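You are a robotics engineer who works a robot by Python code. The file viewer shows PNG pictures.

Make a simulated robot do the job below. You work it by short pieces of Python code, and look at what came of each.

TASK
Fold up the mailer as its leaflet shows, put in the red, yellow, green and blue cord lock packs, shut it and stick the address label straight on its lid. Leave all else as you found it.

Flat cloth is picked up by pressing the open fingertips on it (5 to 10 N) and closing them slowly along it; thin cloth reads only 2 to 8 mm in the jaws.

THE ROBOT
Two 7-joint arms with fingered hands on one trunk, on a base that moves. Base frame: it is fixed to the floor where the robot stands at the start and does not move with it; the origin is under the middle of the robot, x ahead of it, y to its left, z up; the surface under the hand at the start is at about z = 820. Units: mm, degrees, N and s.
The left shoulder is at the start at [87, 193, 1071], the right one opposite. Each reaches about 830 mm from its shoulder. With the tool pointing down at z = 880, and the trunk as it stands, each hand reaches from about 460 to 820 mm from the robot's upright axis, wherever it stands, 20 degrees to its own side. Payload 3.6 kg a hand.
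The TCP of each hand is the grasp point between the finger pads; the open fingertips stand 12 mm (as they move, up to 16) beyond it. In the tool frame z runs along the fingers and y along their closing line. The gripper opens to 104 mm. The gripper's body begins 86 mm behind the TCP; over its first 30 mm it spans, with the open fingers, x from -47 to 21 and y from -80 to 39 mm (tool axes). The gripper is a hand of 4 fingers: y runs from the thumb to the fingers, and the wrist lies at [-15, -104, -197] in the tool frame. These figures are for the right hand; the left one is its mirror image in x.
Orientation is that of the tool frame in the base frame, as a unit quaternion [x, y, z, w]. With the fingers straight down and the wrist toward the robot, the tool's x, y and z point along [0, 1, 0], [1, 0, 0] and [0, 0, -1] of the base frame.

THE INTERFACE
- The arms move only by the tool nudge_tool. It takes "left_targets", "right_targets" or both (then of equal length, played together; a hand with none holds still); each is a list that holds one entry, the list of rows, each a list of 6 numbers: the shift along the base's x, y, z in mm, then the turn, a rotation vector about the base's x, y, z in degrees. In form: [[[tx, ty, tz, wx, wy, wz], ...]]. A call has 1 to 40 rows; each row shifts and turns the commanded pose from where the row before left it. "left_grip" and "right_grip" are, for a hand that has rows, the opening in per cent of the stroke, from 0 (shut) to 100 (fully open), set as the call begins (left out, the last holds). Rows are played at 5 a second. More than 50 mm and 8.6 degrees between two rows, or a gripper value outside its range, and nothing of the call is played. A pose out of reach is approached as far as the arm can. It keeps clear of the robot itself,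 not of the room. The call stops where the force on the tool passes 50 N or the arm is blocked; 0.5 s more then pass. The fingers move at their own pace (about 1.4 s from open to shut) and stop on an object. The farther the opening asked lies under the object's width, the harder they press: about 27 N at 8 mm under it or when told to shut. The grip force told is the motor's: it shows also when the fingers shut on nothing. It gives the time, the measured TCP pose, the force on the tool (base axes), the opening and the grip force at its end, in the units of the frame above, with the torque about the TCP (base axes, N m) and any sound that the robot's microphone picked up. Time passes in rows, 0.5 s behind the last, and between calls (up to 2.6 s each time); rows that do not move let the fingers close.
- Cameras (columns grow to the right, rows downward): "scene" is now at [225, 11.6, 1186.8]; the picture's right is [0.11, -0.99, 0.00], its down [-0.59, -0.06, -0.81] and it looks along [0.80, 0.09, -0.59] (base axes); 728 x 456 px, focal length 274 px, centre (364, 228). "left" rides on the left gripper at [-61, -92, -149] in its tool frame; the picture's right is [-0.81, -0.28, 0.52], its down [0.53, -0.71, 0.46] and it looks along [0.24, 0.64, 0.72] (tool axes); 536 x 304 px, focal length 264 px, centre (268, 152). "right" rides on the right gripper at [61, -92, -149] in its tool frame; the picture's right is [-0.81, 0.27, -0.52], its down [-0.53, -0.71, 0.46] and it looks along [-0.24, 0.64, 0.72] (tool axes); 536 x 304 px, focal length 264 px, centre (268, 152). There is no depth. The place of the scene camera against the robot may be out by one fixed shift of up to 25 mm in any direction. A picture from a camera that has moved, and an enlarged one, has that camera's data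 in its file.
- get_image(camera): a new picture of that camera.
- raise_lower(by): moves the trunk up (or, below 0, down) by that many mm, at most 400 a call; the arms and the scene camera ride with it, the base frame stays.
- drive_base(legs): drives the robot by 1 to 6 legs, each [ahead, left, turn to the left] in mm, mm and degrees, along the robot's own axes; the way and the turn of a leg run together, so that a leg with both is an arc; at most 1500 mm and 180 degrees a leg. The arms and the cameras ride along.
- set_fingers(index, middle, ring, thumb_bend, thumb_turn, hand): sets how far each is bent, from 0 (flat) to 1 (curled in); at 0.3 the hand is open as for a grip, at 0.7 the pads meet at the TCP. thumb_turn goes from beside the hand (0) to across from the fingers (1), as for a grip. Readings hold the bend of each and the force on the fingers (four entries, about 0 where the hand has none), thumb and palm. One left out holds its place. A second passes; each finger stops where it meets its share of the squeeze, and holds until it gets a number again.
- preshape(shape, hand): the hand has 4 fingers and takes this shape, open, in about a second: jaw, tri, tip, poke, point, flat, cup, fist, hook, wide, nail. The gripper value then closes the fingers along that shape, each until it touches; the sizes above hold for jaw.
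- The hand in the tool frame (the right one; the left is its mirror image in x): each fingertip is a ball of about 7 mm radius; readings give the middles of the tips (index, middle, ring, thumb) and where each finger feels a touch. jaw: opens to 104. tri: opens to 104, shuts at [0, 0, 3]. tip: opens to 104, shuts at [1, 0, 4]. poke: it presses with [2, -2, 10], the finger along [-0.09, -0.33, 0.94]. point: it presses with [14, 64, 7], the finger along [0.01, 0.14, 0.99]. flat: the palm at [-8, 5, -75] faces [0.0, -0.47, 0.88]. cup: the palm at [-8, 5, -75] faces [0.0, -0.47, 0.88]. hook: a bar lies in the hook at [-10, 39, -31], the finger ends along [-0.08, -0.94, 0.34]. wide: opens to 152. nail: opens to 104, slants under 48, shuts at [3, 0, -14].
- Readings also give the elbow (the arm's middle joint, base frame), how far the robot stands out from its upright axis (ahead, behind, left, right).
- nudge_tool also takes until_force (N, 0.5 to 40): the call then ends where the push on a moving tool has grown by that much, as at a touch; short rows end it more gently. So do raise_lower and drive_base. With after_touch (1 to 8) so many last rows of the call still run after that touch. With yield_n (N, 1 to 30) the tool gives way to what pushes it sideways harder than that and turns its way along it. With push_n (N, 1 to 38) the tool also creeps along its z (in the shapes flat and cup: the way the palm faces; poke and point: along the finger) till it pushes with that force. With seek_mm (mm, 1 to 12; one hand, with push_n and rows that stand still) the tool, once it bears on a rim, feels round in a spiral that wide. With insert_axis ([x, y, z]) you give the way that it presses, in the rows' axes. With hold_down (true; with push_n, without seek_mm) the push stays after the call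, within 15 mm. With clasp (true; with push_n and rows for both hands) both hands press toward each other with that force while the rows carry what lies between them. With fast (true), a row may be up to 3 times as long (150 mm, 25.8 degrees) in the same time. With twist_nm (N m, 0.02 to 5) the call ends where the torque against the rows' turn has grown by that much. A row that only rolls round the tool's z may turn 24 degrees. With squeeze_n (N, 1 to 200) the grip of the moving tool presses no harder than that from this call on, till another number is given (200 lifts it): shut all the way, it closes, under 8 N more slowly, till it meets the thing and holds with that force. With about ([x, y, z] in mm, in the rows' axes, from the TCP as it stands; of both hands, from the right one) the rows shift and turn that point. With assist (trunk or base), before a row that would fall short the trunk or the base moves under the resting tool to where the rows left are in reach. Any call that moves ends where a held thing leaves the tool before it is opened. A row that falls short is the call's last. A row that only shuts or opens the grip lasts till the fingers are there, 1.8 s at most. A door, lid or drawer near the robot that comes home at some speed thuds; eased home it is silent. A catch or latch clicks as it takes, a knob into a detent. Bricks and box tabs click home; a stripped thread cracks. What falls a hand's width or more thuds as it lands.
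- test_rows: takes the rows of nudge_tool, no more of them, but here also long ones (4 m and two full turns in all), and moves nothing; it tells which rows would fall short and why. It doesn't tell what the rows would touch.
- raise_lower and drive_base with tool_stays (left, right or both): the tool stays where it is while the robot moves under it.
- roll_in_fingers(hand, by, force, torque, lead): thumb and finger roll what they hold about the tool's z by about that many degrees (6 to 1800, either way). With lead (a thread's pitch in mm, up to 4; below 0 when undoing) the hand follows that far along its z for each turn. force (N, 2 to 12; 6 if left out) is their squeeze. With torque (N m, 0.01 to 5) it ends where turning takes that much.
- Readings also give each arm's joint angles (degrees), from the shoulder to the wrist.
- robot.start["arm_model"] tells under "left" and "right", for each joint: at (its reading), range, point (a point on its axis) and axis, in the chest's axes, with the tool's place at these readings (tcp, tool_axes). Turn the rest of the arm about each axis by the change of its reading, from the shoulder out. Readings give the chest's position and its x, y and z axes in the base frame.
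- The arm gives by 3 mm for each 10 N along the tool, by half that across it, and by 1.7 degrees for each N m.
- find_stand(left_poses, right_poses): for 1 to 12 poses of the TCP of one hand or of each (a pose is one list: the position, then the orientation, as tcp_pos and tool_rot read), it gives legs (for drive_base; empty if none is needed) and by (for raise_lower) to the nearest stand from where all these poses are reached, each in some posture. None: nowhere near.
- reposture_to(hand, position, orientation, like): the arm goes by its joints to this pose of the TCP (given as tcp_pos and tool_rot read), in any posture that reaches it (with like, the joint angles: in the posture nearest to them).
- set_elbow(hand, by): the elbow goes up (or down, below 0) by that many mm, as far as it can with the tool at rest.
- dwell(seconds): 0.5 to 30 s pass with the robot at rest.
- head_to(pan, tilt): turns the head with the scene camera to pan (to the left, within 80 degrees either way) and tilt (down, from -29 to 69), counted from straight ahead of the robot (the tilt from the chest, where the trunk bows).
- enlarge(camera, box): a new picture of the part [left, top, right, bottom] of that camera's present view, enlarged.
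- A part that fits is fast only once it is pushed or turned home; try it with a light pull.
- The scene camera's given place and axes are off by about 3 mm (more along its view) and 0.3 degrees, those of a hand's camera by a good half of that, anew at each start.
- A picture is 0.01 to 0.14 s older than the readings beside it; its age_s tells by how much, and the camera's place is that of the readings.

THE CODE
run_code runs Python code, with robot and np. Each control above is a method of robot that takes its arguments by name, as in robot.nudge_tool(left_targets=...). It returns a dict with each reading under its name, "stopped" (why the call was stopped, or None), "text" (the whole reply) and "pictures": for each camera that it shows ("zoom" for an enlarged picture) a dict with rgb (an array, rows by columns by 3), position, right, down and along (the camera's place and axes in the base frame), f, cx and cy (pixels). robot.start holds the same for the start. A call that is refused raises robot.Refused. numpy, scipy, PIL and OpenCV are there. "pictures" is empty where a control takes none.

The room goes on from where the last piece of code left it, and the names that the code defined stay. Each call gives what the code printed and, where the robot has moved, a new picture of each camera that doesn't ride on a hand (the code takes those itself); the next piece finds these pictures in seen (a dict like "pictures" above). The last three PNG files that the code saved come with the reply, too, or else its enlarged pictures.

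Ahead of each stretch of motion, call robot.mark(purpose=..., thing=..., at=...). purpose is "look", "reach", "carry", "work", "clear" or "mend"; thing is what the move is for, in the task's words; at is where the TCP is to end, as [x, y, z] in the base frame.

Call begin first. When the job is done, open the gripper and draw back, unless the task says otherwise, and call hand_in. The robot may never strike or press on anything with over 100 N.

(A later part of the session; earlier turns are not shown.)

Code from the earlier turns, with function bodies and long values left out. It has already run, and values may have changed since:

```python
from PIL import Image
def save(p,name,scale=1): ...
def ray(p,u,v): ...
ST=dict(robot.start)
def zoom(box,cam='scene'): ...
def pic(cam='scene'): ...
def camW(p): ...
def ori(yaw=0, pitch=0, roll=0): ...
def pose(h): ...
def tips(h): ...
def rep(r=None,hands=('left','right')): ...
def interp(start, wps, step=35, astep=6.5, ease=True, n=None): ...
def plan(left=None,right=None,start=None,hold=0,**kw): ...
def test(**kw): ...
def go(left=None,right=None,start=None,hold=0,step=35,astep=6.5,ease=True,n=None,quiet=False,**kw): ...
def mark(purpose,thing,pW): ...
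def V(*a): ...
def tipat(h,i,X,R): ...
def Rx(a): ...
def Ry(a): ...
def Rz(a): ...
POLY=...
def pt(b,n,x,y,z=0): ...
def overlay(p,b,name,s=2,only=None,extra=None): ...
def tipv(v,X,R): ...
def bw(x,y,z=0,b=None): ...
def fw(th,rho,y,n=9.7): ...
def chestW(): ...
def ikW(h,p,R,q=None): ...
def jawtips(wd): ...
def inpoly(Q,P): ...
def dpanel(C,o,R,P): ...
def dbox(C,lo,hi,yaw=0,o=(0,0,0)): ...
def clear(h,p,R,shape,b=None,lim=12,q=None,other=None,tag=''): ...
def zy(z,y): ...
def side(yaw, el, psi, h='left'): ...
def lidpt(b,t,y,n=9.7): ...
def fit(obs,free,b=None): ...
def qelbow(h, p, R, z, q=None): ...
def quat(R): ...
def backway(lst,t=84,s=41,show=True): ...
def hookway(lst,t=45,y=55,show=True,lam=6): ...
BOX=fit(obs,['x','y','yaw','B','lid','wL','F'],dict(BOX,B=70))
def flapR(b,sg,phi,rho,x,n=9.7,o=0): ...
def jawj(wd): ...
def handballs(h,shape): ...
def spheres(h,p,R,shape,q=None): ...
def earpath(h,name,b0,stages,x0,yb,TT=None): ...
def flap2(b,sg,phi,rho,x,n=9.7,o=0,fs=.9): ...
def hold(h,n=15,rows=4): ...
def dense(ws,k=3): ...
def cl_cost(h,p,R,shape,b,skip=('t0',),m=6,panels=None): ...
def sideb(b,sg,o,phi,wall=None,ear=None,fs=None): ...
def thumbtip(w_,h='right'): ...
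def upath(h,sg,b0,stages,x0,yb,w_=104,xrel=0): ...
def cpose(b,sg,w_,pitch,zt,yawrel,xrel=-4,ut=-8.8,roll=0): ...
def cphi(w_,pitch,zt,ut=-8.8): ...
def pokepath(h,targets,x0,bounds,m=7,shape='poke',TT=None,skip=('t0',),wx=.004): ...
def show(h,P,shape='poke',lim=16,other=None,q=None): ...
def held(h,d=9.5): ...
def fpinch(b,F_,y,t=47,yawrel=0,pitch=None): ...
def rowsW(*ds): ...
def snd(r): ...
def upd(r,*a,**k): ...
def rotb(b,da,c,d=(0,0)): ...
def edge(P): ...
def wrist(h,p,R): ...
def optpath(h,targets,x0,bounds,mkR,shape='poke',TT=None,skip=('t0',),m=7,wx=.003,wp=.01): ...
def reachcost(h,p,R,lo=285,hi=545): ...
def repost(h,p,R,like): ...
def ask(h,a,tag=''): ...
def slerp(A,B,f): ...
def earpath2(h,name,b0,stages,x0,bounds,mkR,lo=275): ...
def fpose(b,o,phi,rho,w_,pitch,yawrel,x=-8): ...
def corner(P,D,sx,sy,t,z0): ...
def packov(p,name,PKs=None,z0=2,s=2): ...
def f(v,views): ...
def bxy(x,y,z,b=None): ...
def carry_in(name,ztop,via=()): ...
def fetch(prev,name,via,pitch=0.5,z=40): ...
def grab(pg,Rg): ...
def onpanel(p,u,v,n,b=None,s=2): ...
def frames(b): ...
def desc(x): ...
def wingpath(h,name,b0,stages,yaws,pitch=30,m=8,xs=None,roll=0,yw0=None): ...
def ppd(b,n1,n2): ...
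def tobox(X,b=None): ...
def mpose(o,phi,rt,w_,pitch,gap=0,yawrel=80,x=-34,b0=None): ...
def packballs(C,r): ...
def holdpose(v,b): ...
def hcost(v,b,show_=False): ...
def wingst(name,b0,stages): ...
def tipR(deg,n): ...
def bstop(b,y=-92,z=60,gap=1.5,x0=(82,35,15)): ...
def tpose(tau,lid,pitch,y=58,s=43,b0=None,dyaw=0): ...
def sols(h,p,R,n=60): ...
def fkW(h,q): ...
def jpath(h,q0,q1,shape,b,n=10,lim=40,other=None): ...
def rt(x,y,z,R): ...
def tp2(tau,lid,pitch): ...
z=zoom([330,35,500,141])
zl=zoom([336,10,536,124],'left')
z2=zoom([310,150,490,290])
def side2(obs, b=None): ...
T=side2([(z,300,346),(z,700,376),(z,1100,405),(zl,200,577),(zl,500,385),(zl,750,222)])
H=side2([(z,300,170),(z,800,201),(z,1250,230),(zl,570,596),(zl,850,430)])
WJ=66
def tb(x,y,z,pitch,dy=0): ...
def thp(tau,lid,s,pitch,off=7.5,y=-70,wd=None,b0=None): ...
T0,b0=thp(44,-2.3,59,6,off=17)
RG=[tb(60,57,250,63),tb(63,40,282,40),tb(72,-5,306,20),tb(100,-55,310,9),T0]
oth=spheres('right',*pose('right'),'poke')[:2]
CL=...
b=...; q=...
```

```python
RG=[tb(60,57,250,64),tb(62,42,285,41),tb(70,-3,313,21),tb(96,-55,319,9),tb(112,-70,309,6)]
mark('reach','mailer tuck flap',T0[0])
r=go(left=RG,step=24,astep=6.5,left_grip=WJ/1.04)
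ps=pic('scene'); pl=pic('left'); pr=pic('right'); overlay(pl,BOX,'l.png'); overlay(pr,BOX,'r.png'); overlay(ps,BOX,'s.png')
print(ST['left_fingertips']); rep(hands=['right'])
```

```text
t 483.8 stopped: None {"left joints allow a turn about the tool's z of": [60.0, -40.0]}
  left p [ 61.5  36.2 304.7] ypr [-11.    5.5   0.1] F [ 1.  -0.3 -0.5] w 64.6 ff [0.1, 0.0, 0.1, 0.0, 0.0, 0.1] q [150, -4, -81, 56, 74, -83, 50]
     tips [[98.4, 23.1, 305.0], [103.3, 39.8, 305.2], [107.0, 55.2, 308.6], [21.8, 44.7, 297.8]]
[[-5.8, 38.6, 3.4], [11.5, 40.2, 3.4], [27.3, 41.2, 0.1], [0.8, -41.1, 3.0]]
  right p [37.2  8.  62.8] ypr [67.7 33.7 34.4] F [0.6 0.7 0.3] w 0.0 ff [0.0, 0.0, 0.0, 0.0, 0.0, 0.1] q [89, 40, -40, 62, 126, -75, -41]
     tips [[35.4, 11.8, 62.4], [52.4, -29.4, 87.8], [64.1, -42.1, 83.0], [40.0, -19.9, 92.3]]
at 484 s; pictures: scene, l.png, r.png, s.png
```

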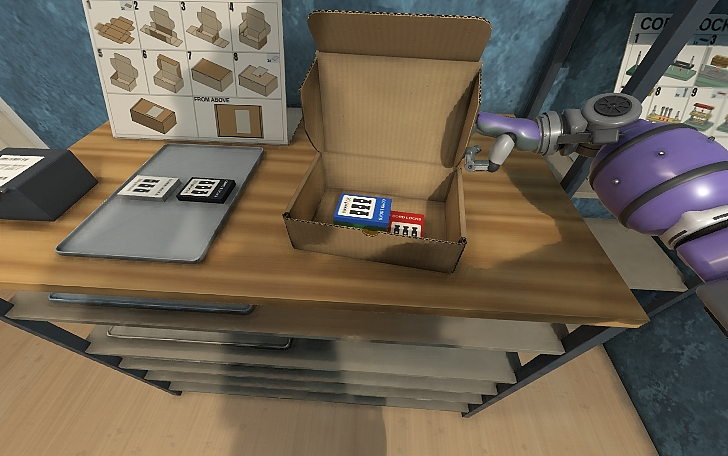

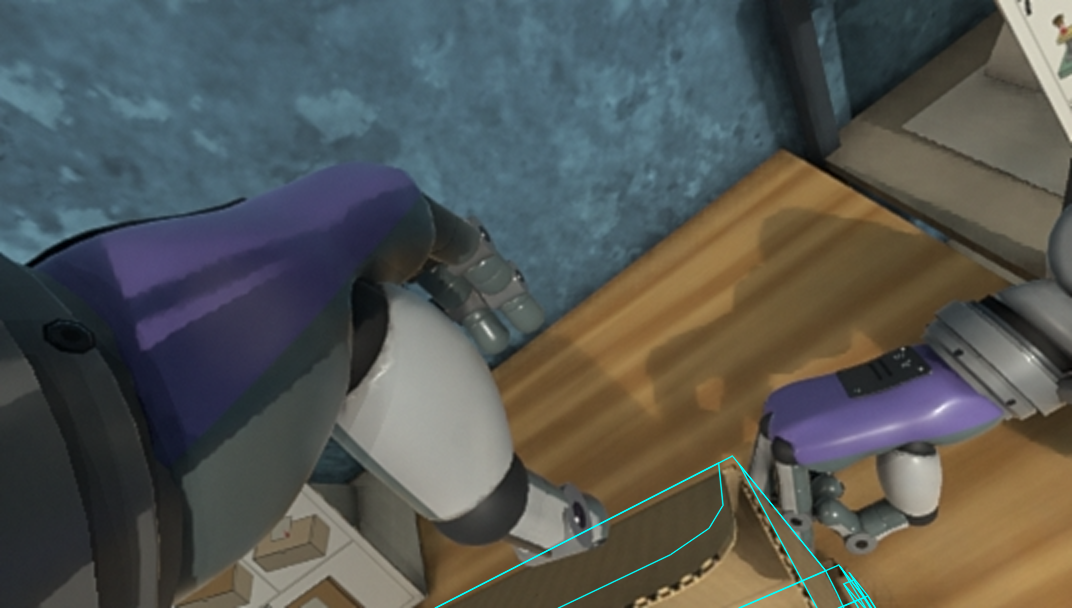

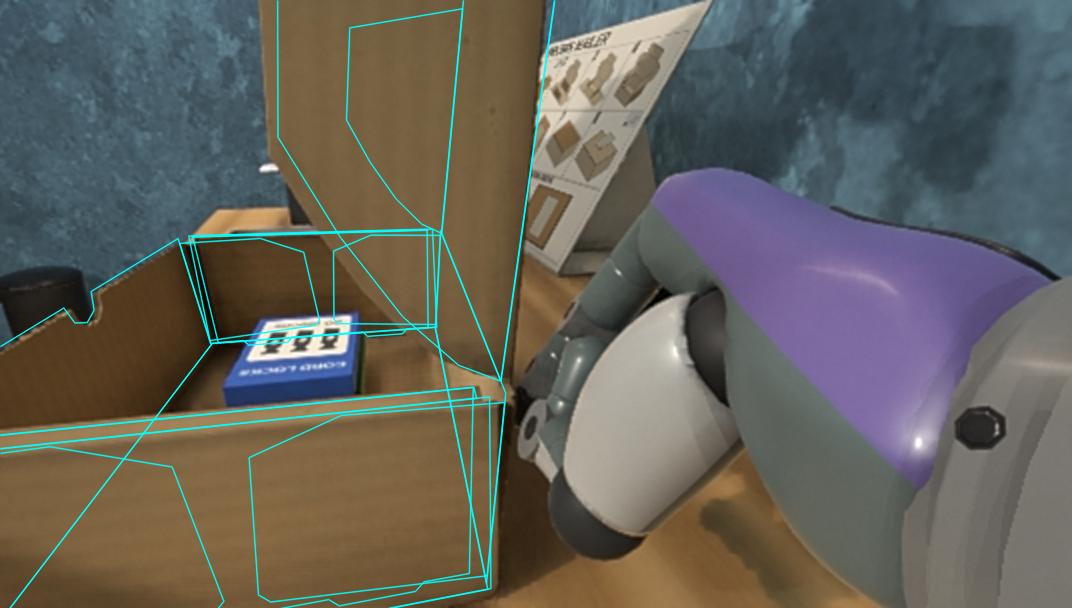

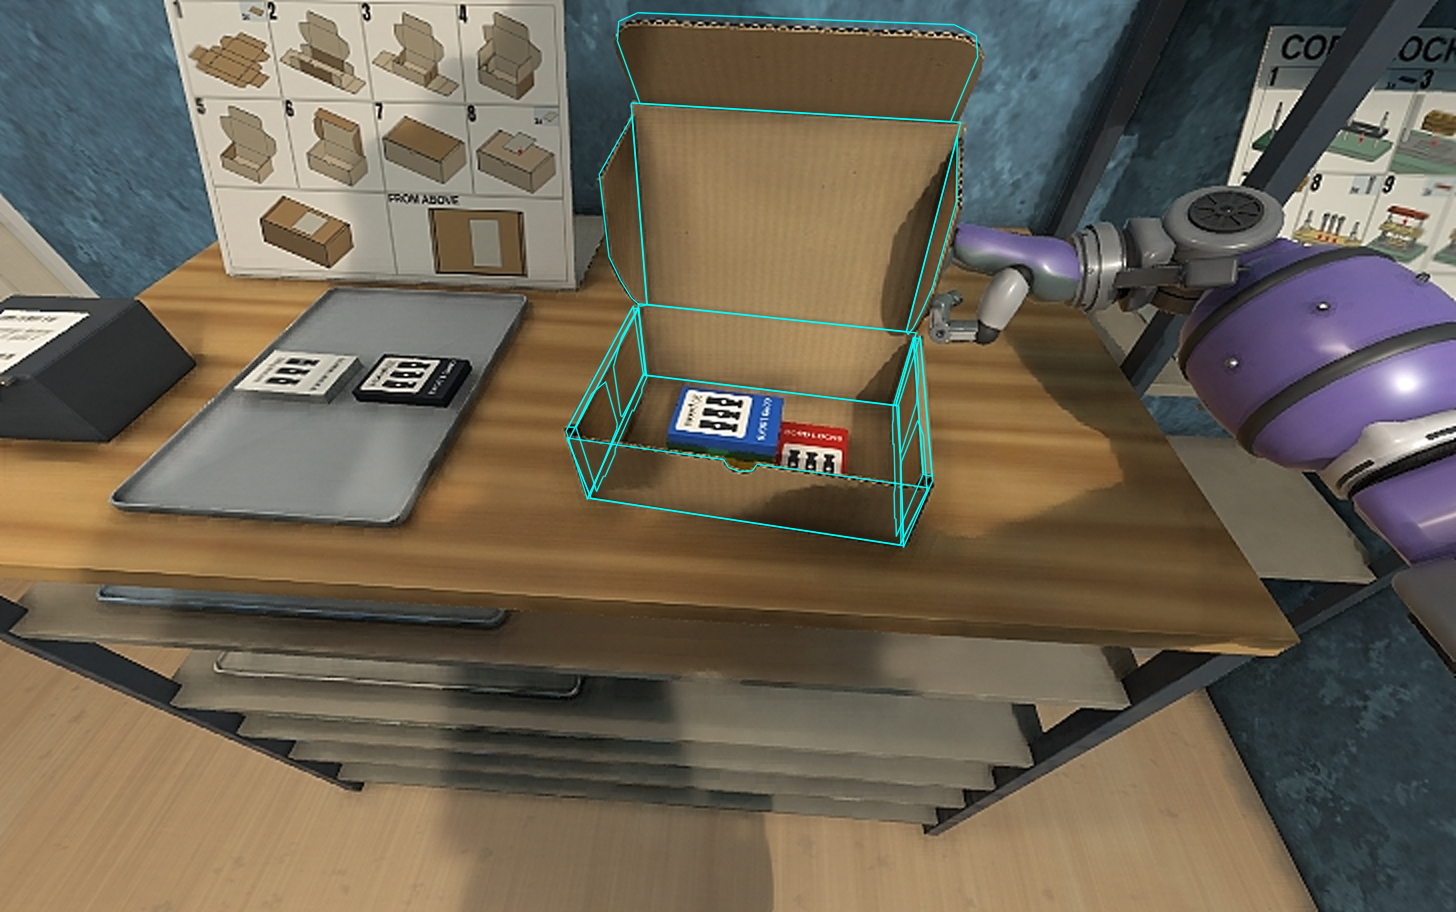

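```python
z=zoom([290,0,500,131]); save(z,'z.png',2); zl=zoom([240,205,416,304],'left'); save(zl,'zl.png',2)
z2=zoom([270,150,490,290]); overlay(z2,BOX,'z2.png')
```

```text
at 484 s; pictures: z.png, zl.png, z2.png
```

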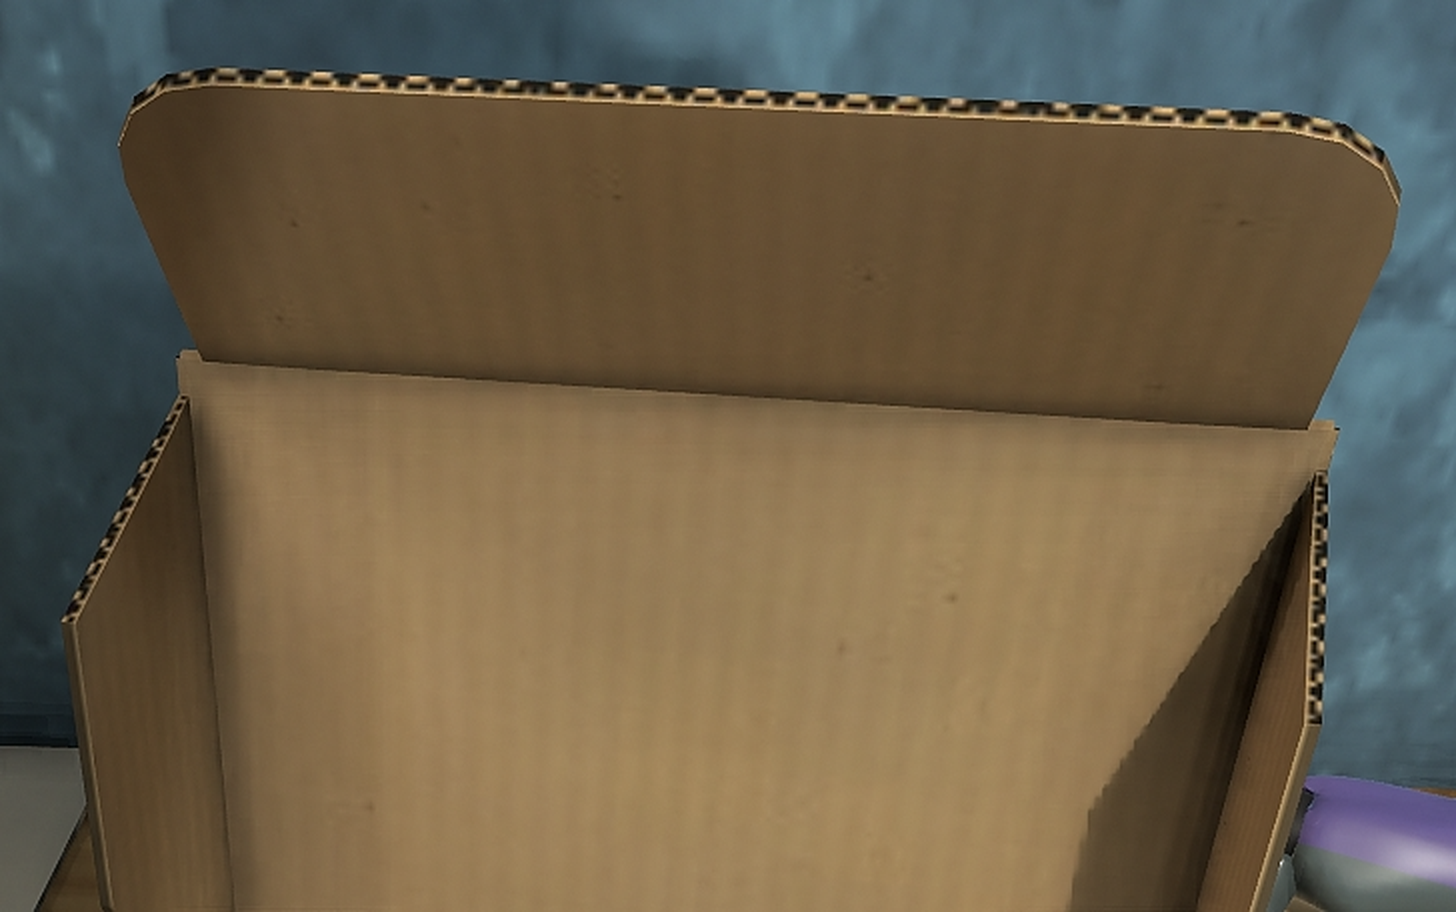

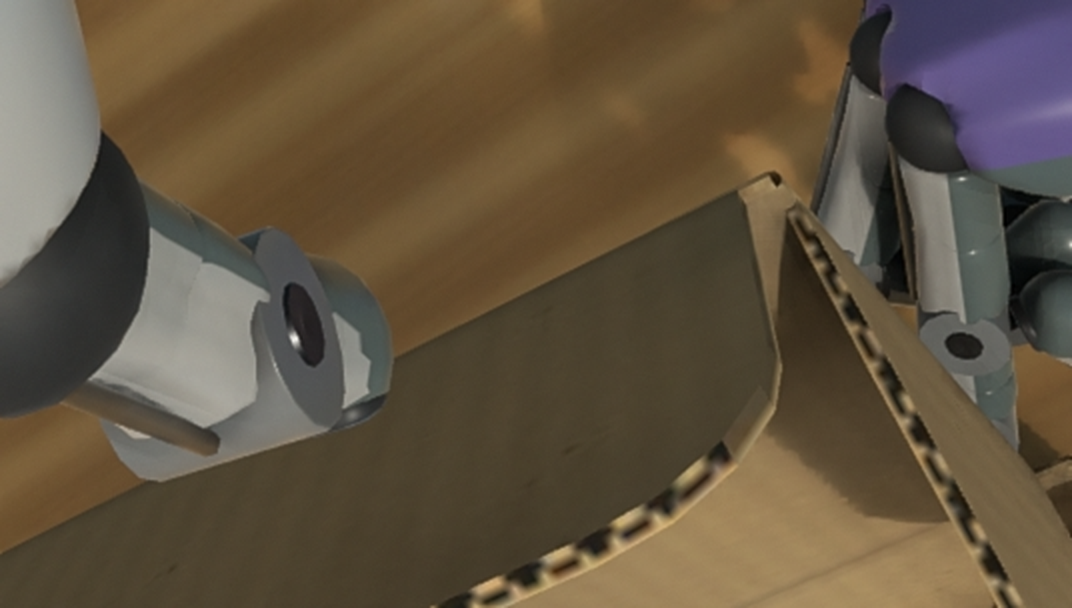

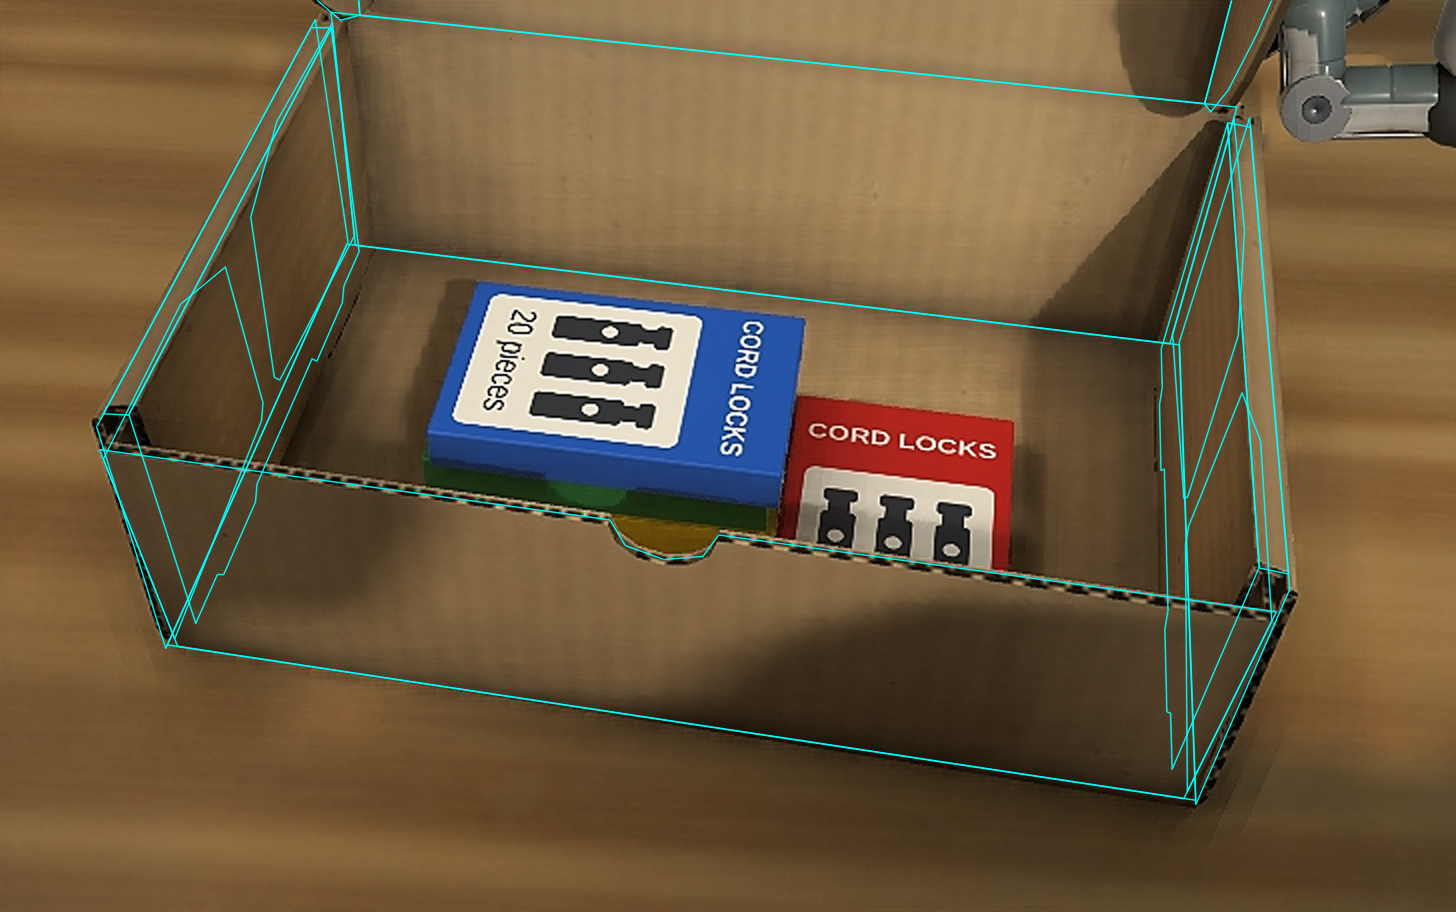

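```python
T=side2([(z,300,79),(z,750,99),(z,1200,118),(zl,480,598),(zl,600,540)]); print('tip',T)
H=side2([(z,181,356),(z,1337,429),(zl,60,527),(zl,500,313),(zl,730,199)]); print('hinge',H)
for l,t in((-1,46),(0,46),(-1,48)): b=dict(BOX,lid=l,tuck=t); print(l,t,tobox(pt(b,'tuck',70.5,0)),tobox(pt(b,'tuck',0,0)))
print(tobox(tips('left')[3]))
```

```text
tip (array([ 52.2, 278.6]), array([ 0.2, -0. , -0.2, -0.1,  0.1]))
hinge (array([ 98. , 225.8]), array([ 0.4, -0.4,  0.8, -0.3, -0.6]))
-1 46 [ 53.1   0.  279.3] [ 98.5   0.  225.3]
0 46 [ 49.6  -0.  278.8] [ 95.9  -0.  225.5]
-1 48 [ 51.3  -0.  277.7] [ 98.5   0.  225.3]
[ 70.3 -70.8 297.8]
at 484 s; pictures: none, as the robot has not moved
```

```python
BOX.update(lid=-1,tuck=46.7)
def thp(tau,lid,s,pitch,off=7.5,y=-70,b0=None,tv=V(0.8,-41.1,3.0)):
    b=dict(b0 or BOX,tuck=tau,lid=lid); X=pt(b,'tuck',s,y,-off); R=ori(b['yaw'],pitch,0); return tipv(tv,X,R),b
C1=[thp(46.7,-1,58.5,6,off=9)[0]]+[thp(*x)[0] for x in [(52,4,58,7),(59,13,57,9),(69,23,55,12),(81,34,52.5,15),(89,44,50.5,19)]]
mark('work','mailer lid',thp(97,70,47,24)[0][0])
r=go(left=C1,step=14,astep=4)
ps=pic('scene'); pl=pic('left'); pr=pic('right'); b=dict(BOX,tuck=89,lid=44); overlay(pl,b,'l.png'); overlay(pr,b,'r.png'); overlay(ps,b,'s.png')
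print(ST['left_fingertips'],tobox(tips('left')[3]),tobox(pt(b,'tuck',50.5,-70,-7.5))); rep(hands=['right'])
```

```text
t 487.0 stopped: None {'left_touch': [None, None, [28.8, 36.2, -1.0], None], "left joints allow a turn about the tool's z of": [230.0, -100.0]}
  left p [-62.   64.3 184.2] ypr [-11.5  19.3   0.1] F [0.6 0.8 1.8] w 66.6 ff [0.1, 0.0, 1.3, 0.0, 0.0, 0.9] q [145, 13, -91, 117, 54, -89, 96]
     tips [[-25.1, 50.7, 194.1], [-21.4, 67.8, 194.3], [-17.7, 84.2, 198.3], [-100.0, 71.2, 167.2]]
[[-6.0, 40.0, 3.5], [11.5, 40.2, 3.4], [28.4, 41.9, -0.2], [-0.8, -42.0, 3.3]] [-54.3 -68.6 167.2] [-55.5 -70.  167.7]
  right p [37.1  7.9 63. ] ypr [67.7 33.7 34.4] F [ 0.4 -0.   0.1] w 0.0 ff [0.0, 0.0, 0.0, 0.1, 0.1, 0.1] q [89, 40, -40, 62, 126, -75, -41]
     tips [[35.3, 11.7, 62.6], [52.4, -29.6, 88.0], [64.0, -42.2, 83.2], [39.9, -20.0, 92.5]]
at 487 s; pictures: scene, l.png, r.png, s.png
```

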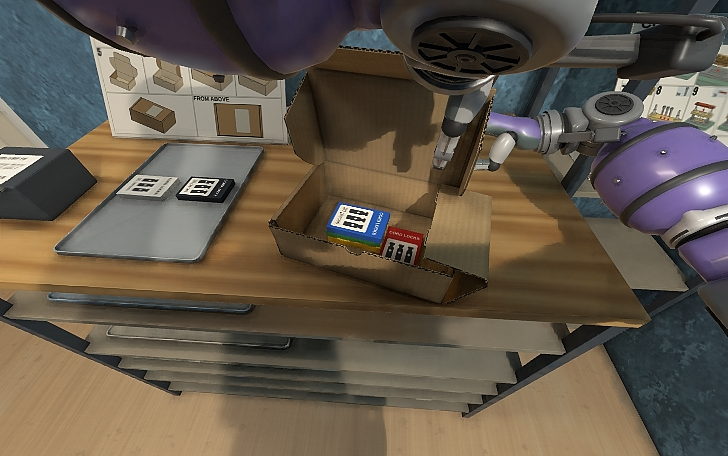

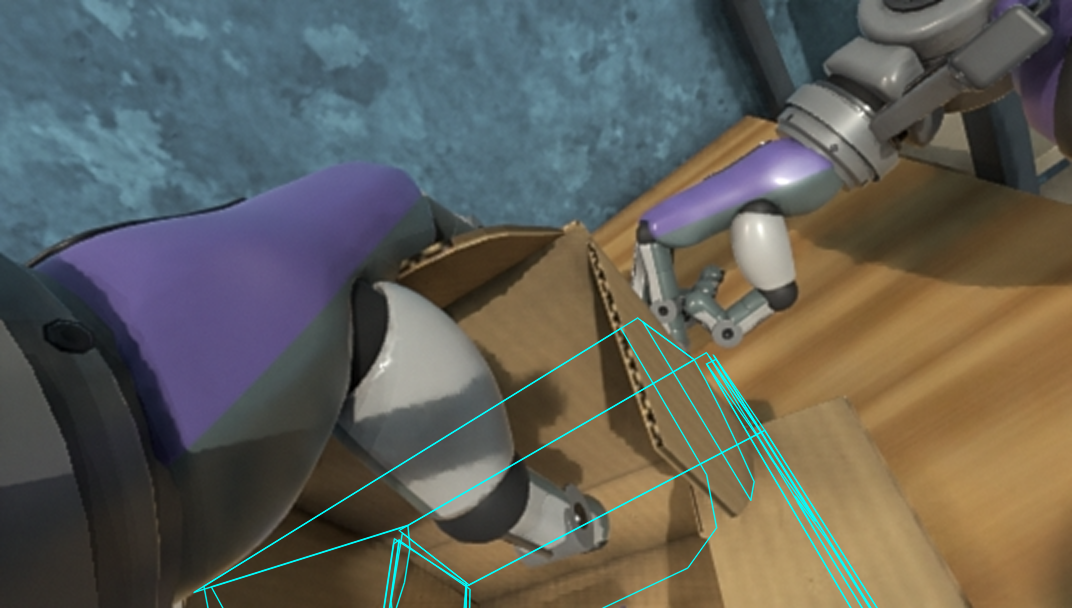

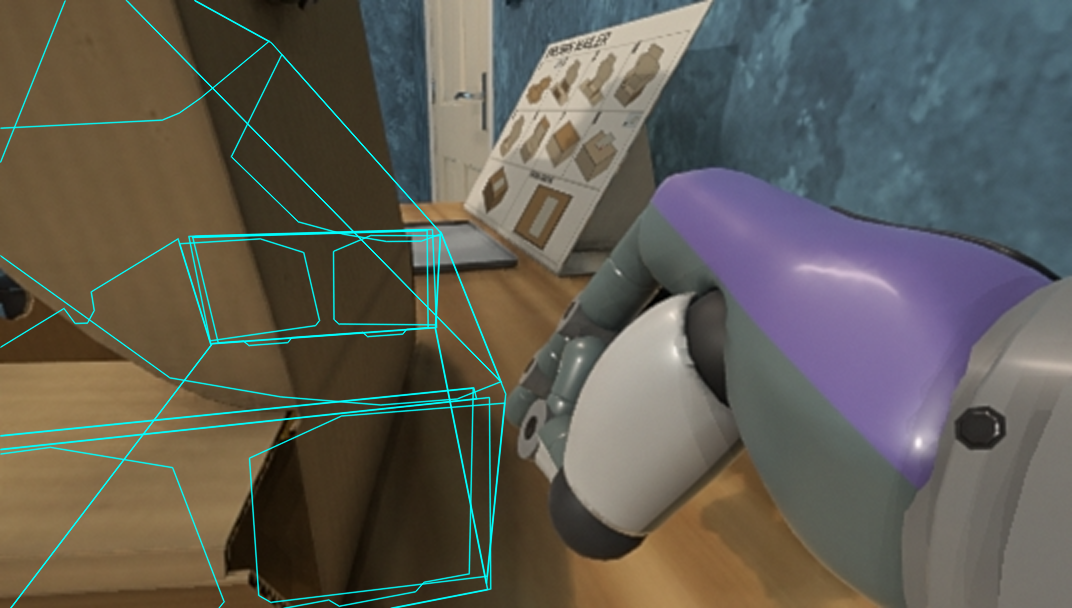

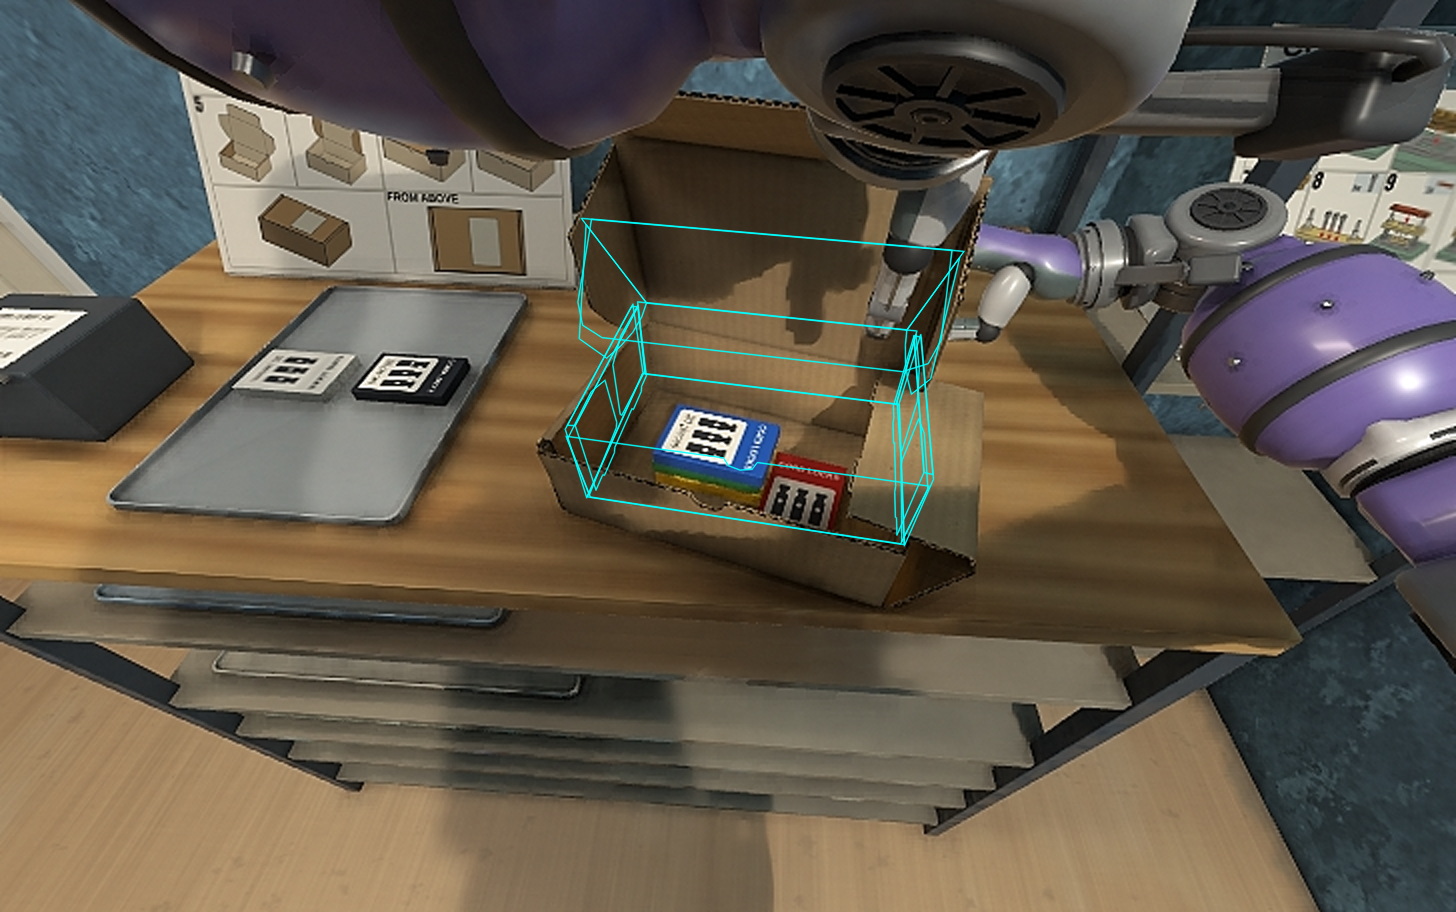

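```python
print(r['text'])
z=zoom([380,150,520,310]); save(z,'z.png',2); z2=zoom([255,140,505,310]); save(z2,'z2.png',2); zr=zoom([0,120,320,304],'right'); save(zr,'zr.png',2)
```

```text
time_s: 487.0
left_tcp_pos: [371.4, -516.1, 1004.2]
left_tool_rot: [0.81, 0.562, 0.096, 0.137]
left_contact_force: [0.7, 0.7, 1.8]
left_ft_torque: [0.04, -0.05, -0.03]
left_gripper_width: 66.6
left_finger_force: 0.0
left_shape: jaw
left_bend: [0.45, 0.45, 0.44, 0.44, 0.99]
left_finger forces: [0.1, 0.0, 1.3, 0.0, 0.0, 0.9]
left_fingertips: [[-6.0, 40.0, 3.5], [11.5, 40.2, 3.4], [28.4, 41.9, -0.2], [-0.8, -42.0, 3.3]]
left_touch: [-, -, [28.8, 36.2, -1.0], -]
left_joint angles: [145.1, 12.8, -90.6, 116.8, 53.6, -89.0, 95.7]
left_elbow: [310.4, -169.6, 1174.4]
right_tcp_pos: [460.5, -587.3, 883.0]
right_tool_rot: [0.329, 0.857, 0.343, -0.198]
right_contact_force: [0.4, -0.1, 0.1]
right_ft_torque: [-0.01, -0.01, 0.0]
right_gripper_width: 0.0
right_finger_force: 0.1
right_shape: poke
right_bend: [0.71, 0.93, 0.95, 1.0, 1.0]
right_finger forces: [0.0, 0.0, 0.0, 0.1, 0.1, 0.1]
right_fingertips: [[2.4, 1.2, 3.3], [-9.2, -3.7, -46.5], [-24.8, -7.1, -54.6], [5.8, -3.0, -40.2]]
right_joint angles: [89.3, 39.8, -39.9, 62.2, 125.7, -74.9, -41.0]
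right_elbow: [132.6, -760.4, 935.7]
left joints allow a turn about the tool's z of: [230.0, -100.0]
trunk travel left (down, up): [-297.0, 239.0]
robot x, y, heading: [-104.9, -334.9, -10.1]
stands out: [673.0, 285.0, 291.0, 460.0]
chest position: [-32.5, -347.2, 1078.3]
chest axes: [[0.812, -0.1404, -0.5665], [0.1704, 0.9854, -0.0001], [0.5582, -0.0965, 0.8241]]
head pan, tilt: [0.0, 48.0]
at 487 s; pictures: z.png, z2.png, zr.png
```

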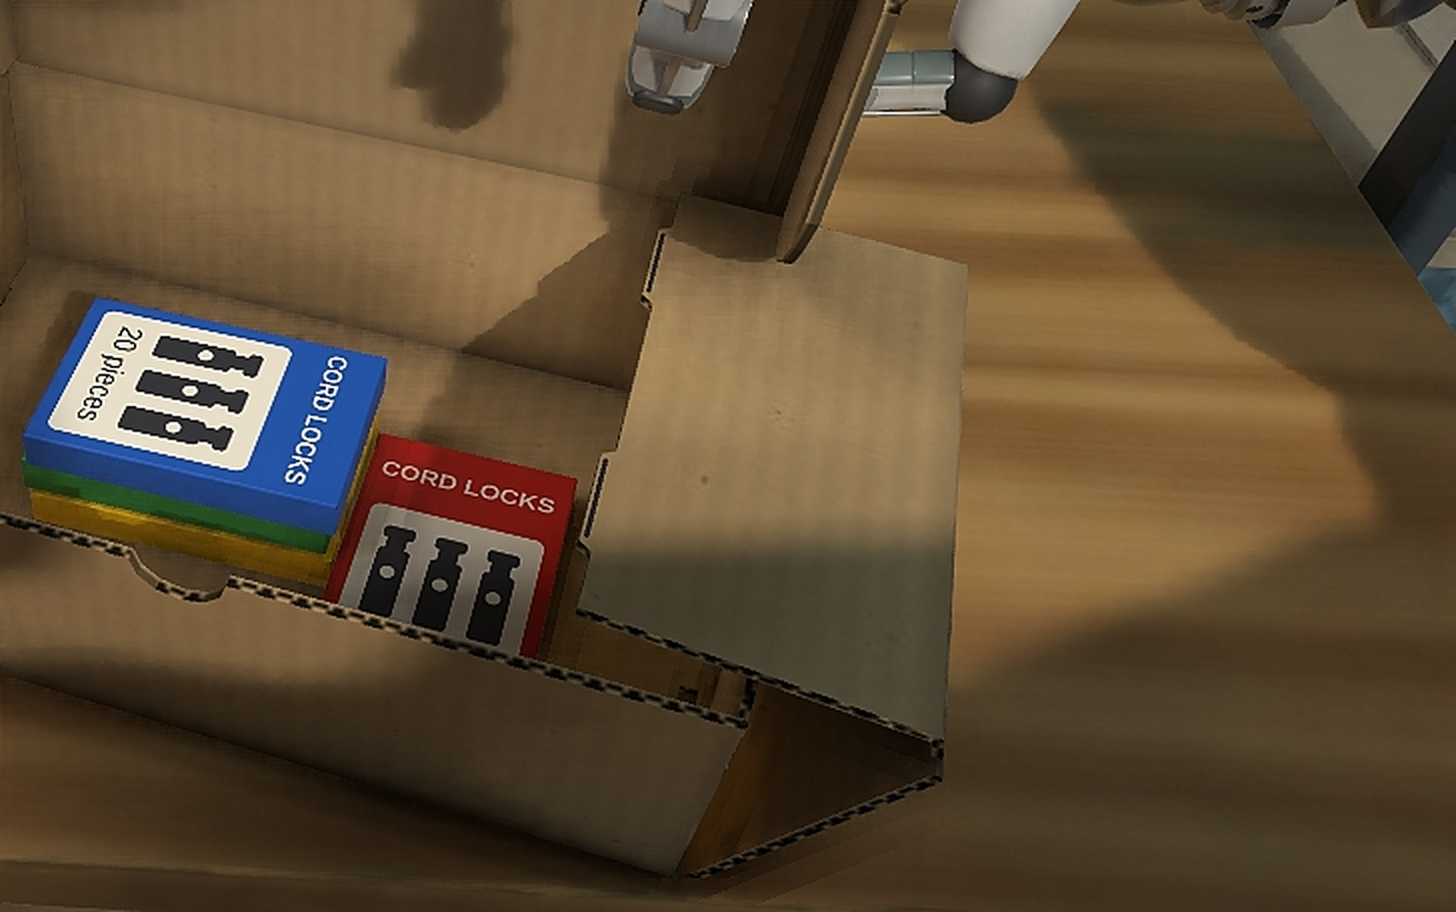

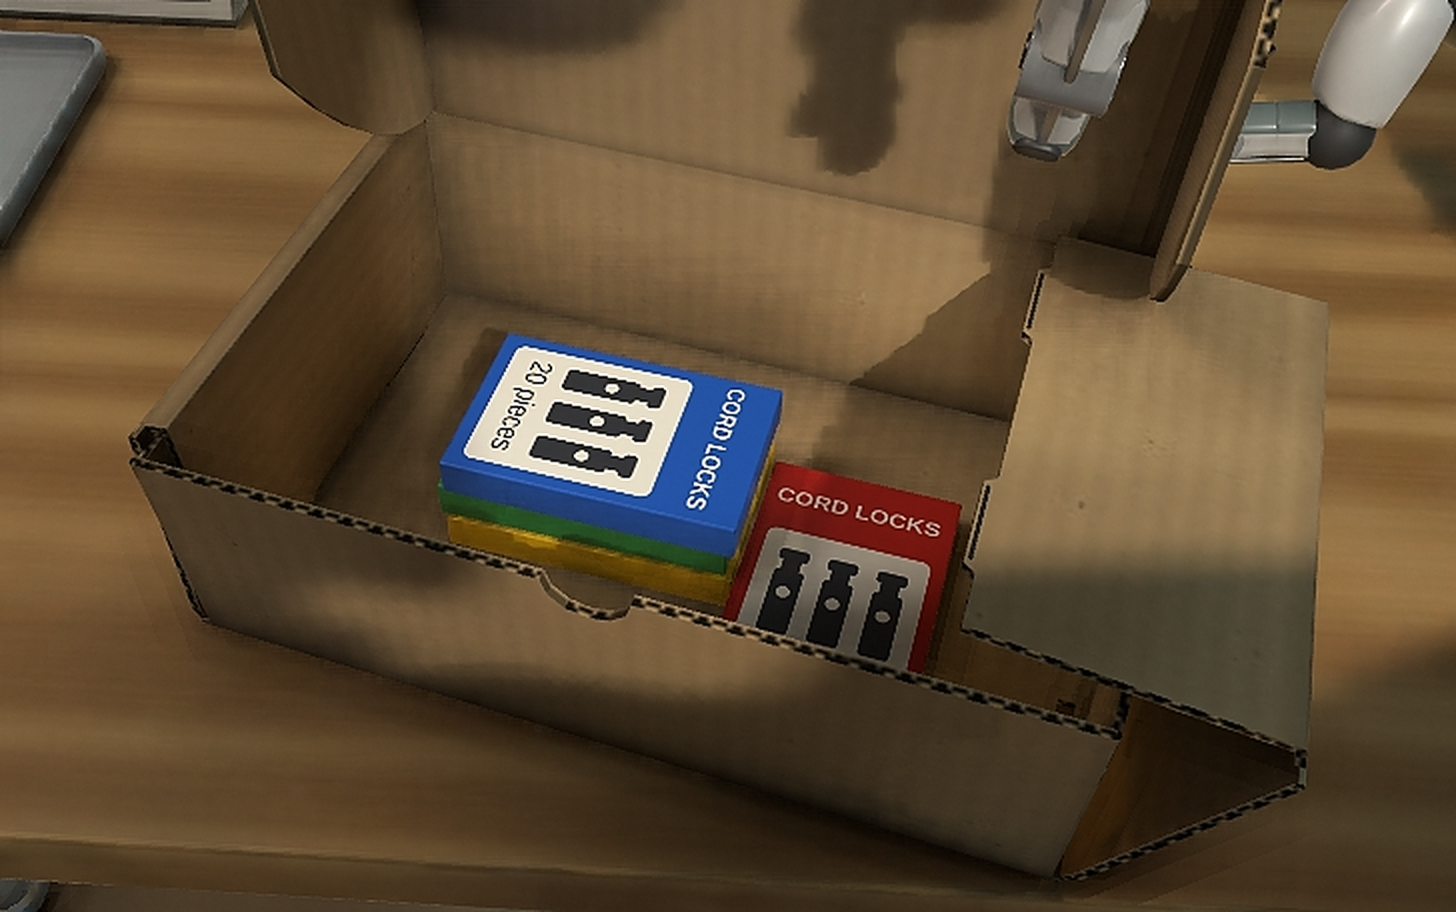

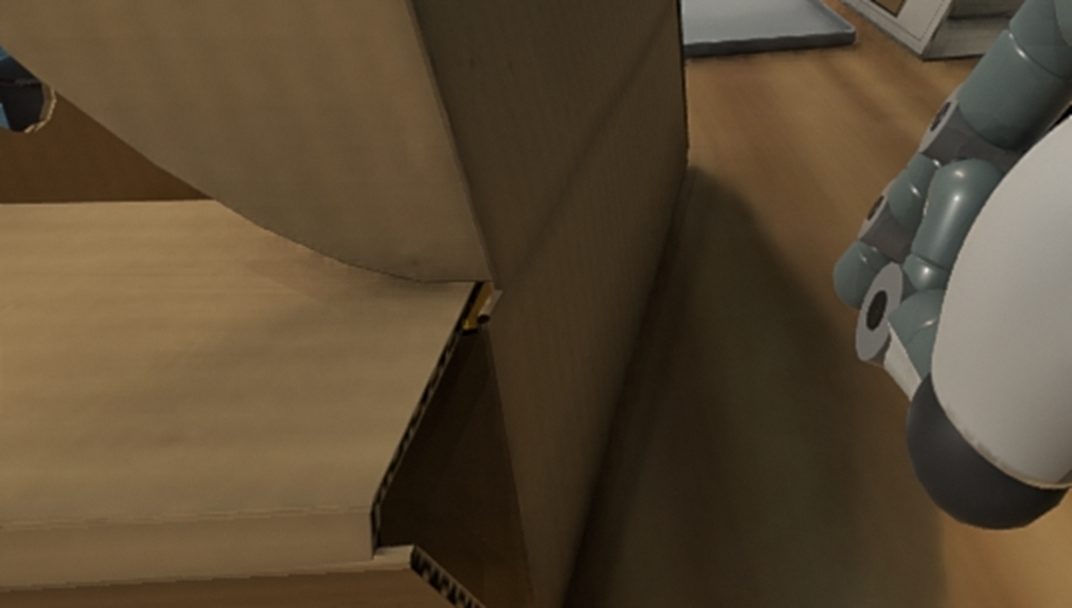

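```python
def bright(p,name,g=1.6,size=(1456,912)):
    im=np.asarray(p['rgb']).astype(float); Image.fromarray(np.clip(im*g,0,255).astype(np.uint8)).resize(size,Image.LANCZOS).save(name)
bright(zoom([405,180,480,255]),'a.png',1.3); bright(zoom([420,245,500,305]),'b.png',2.0); bright(zoom([285,150,365,235]),'c.png',2.0)
```

```text
at 487 s; pictures: a.png, b.png, c.png
```

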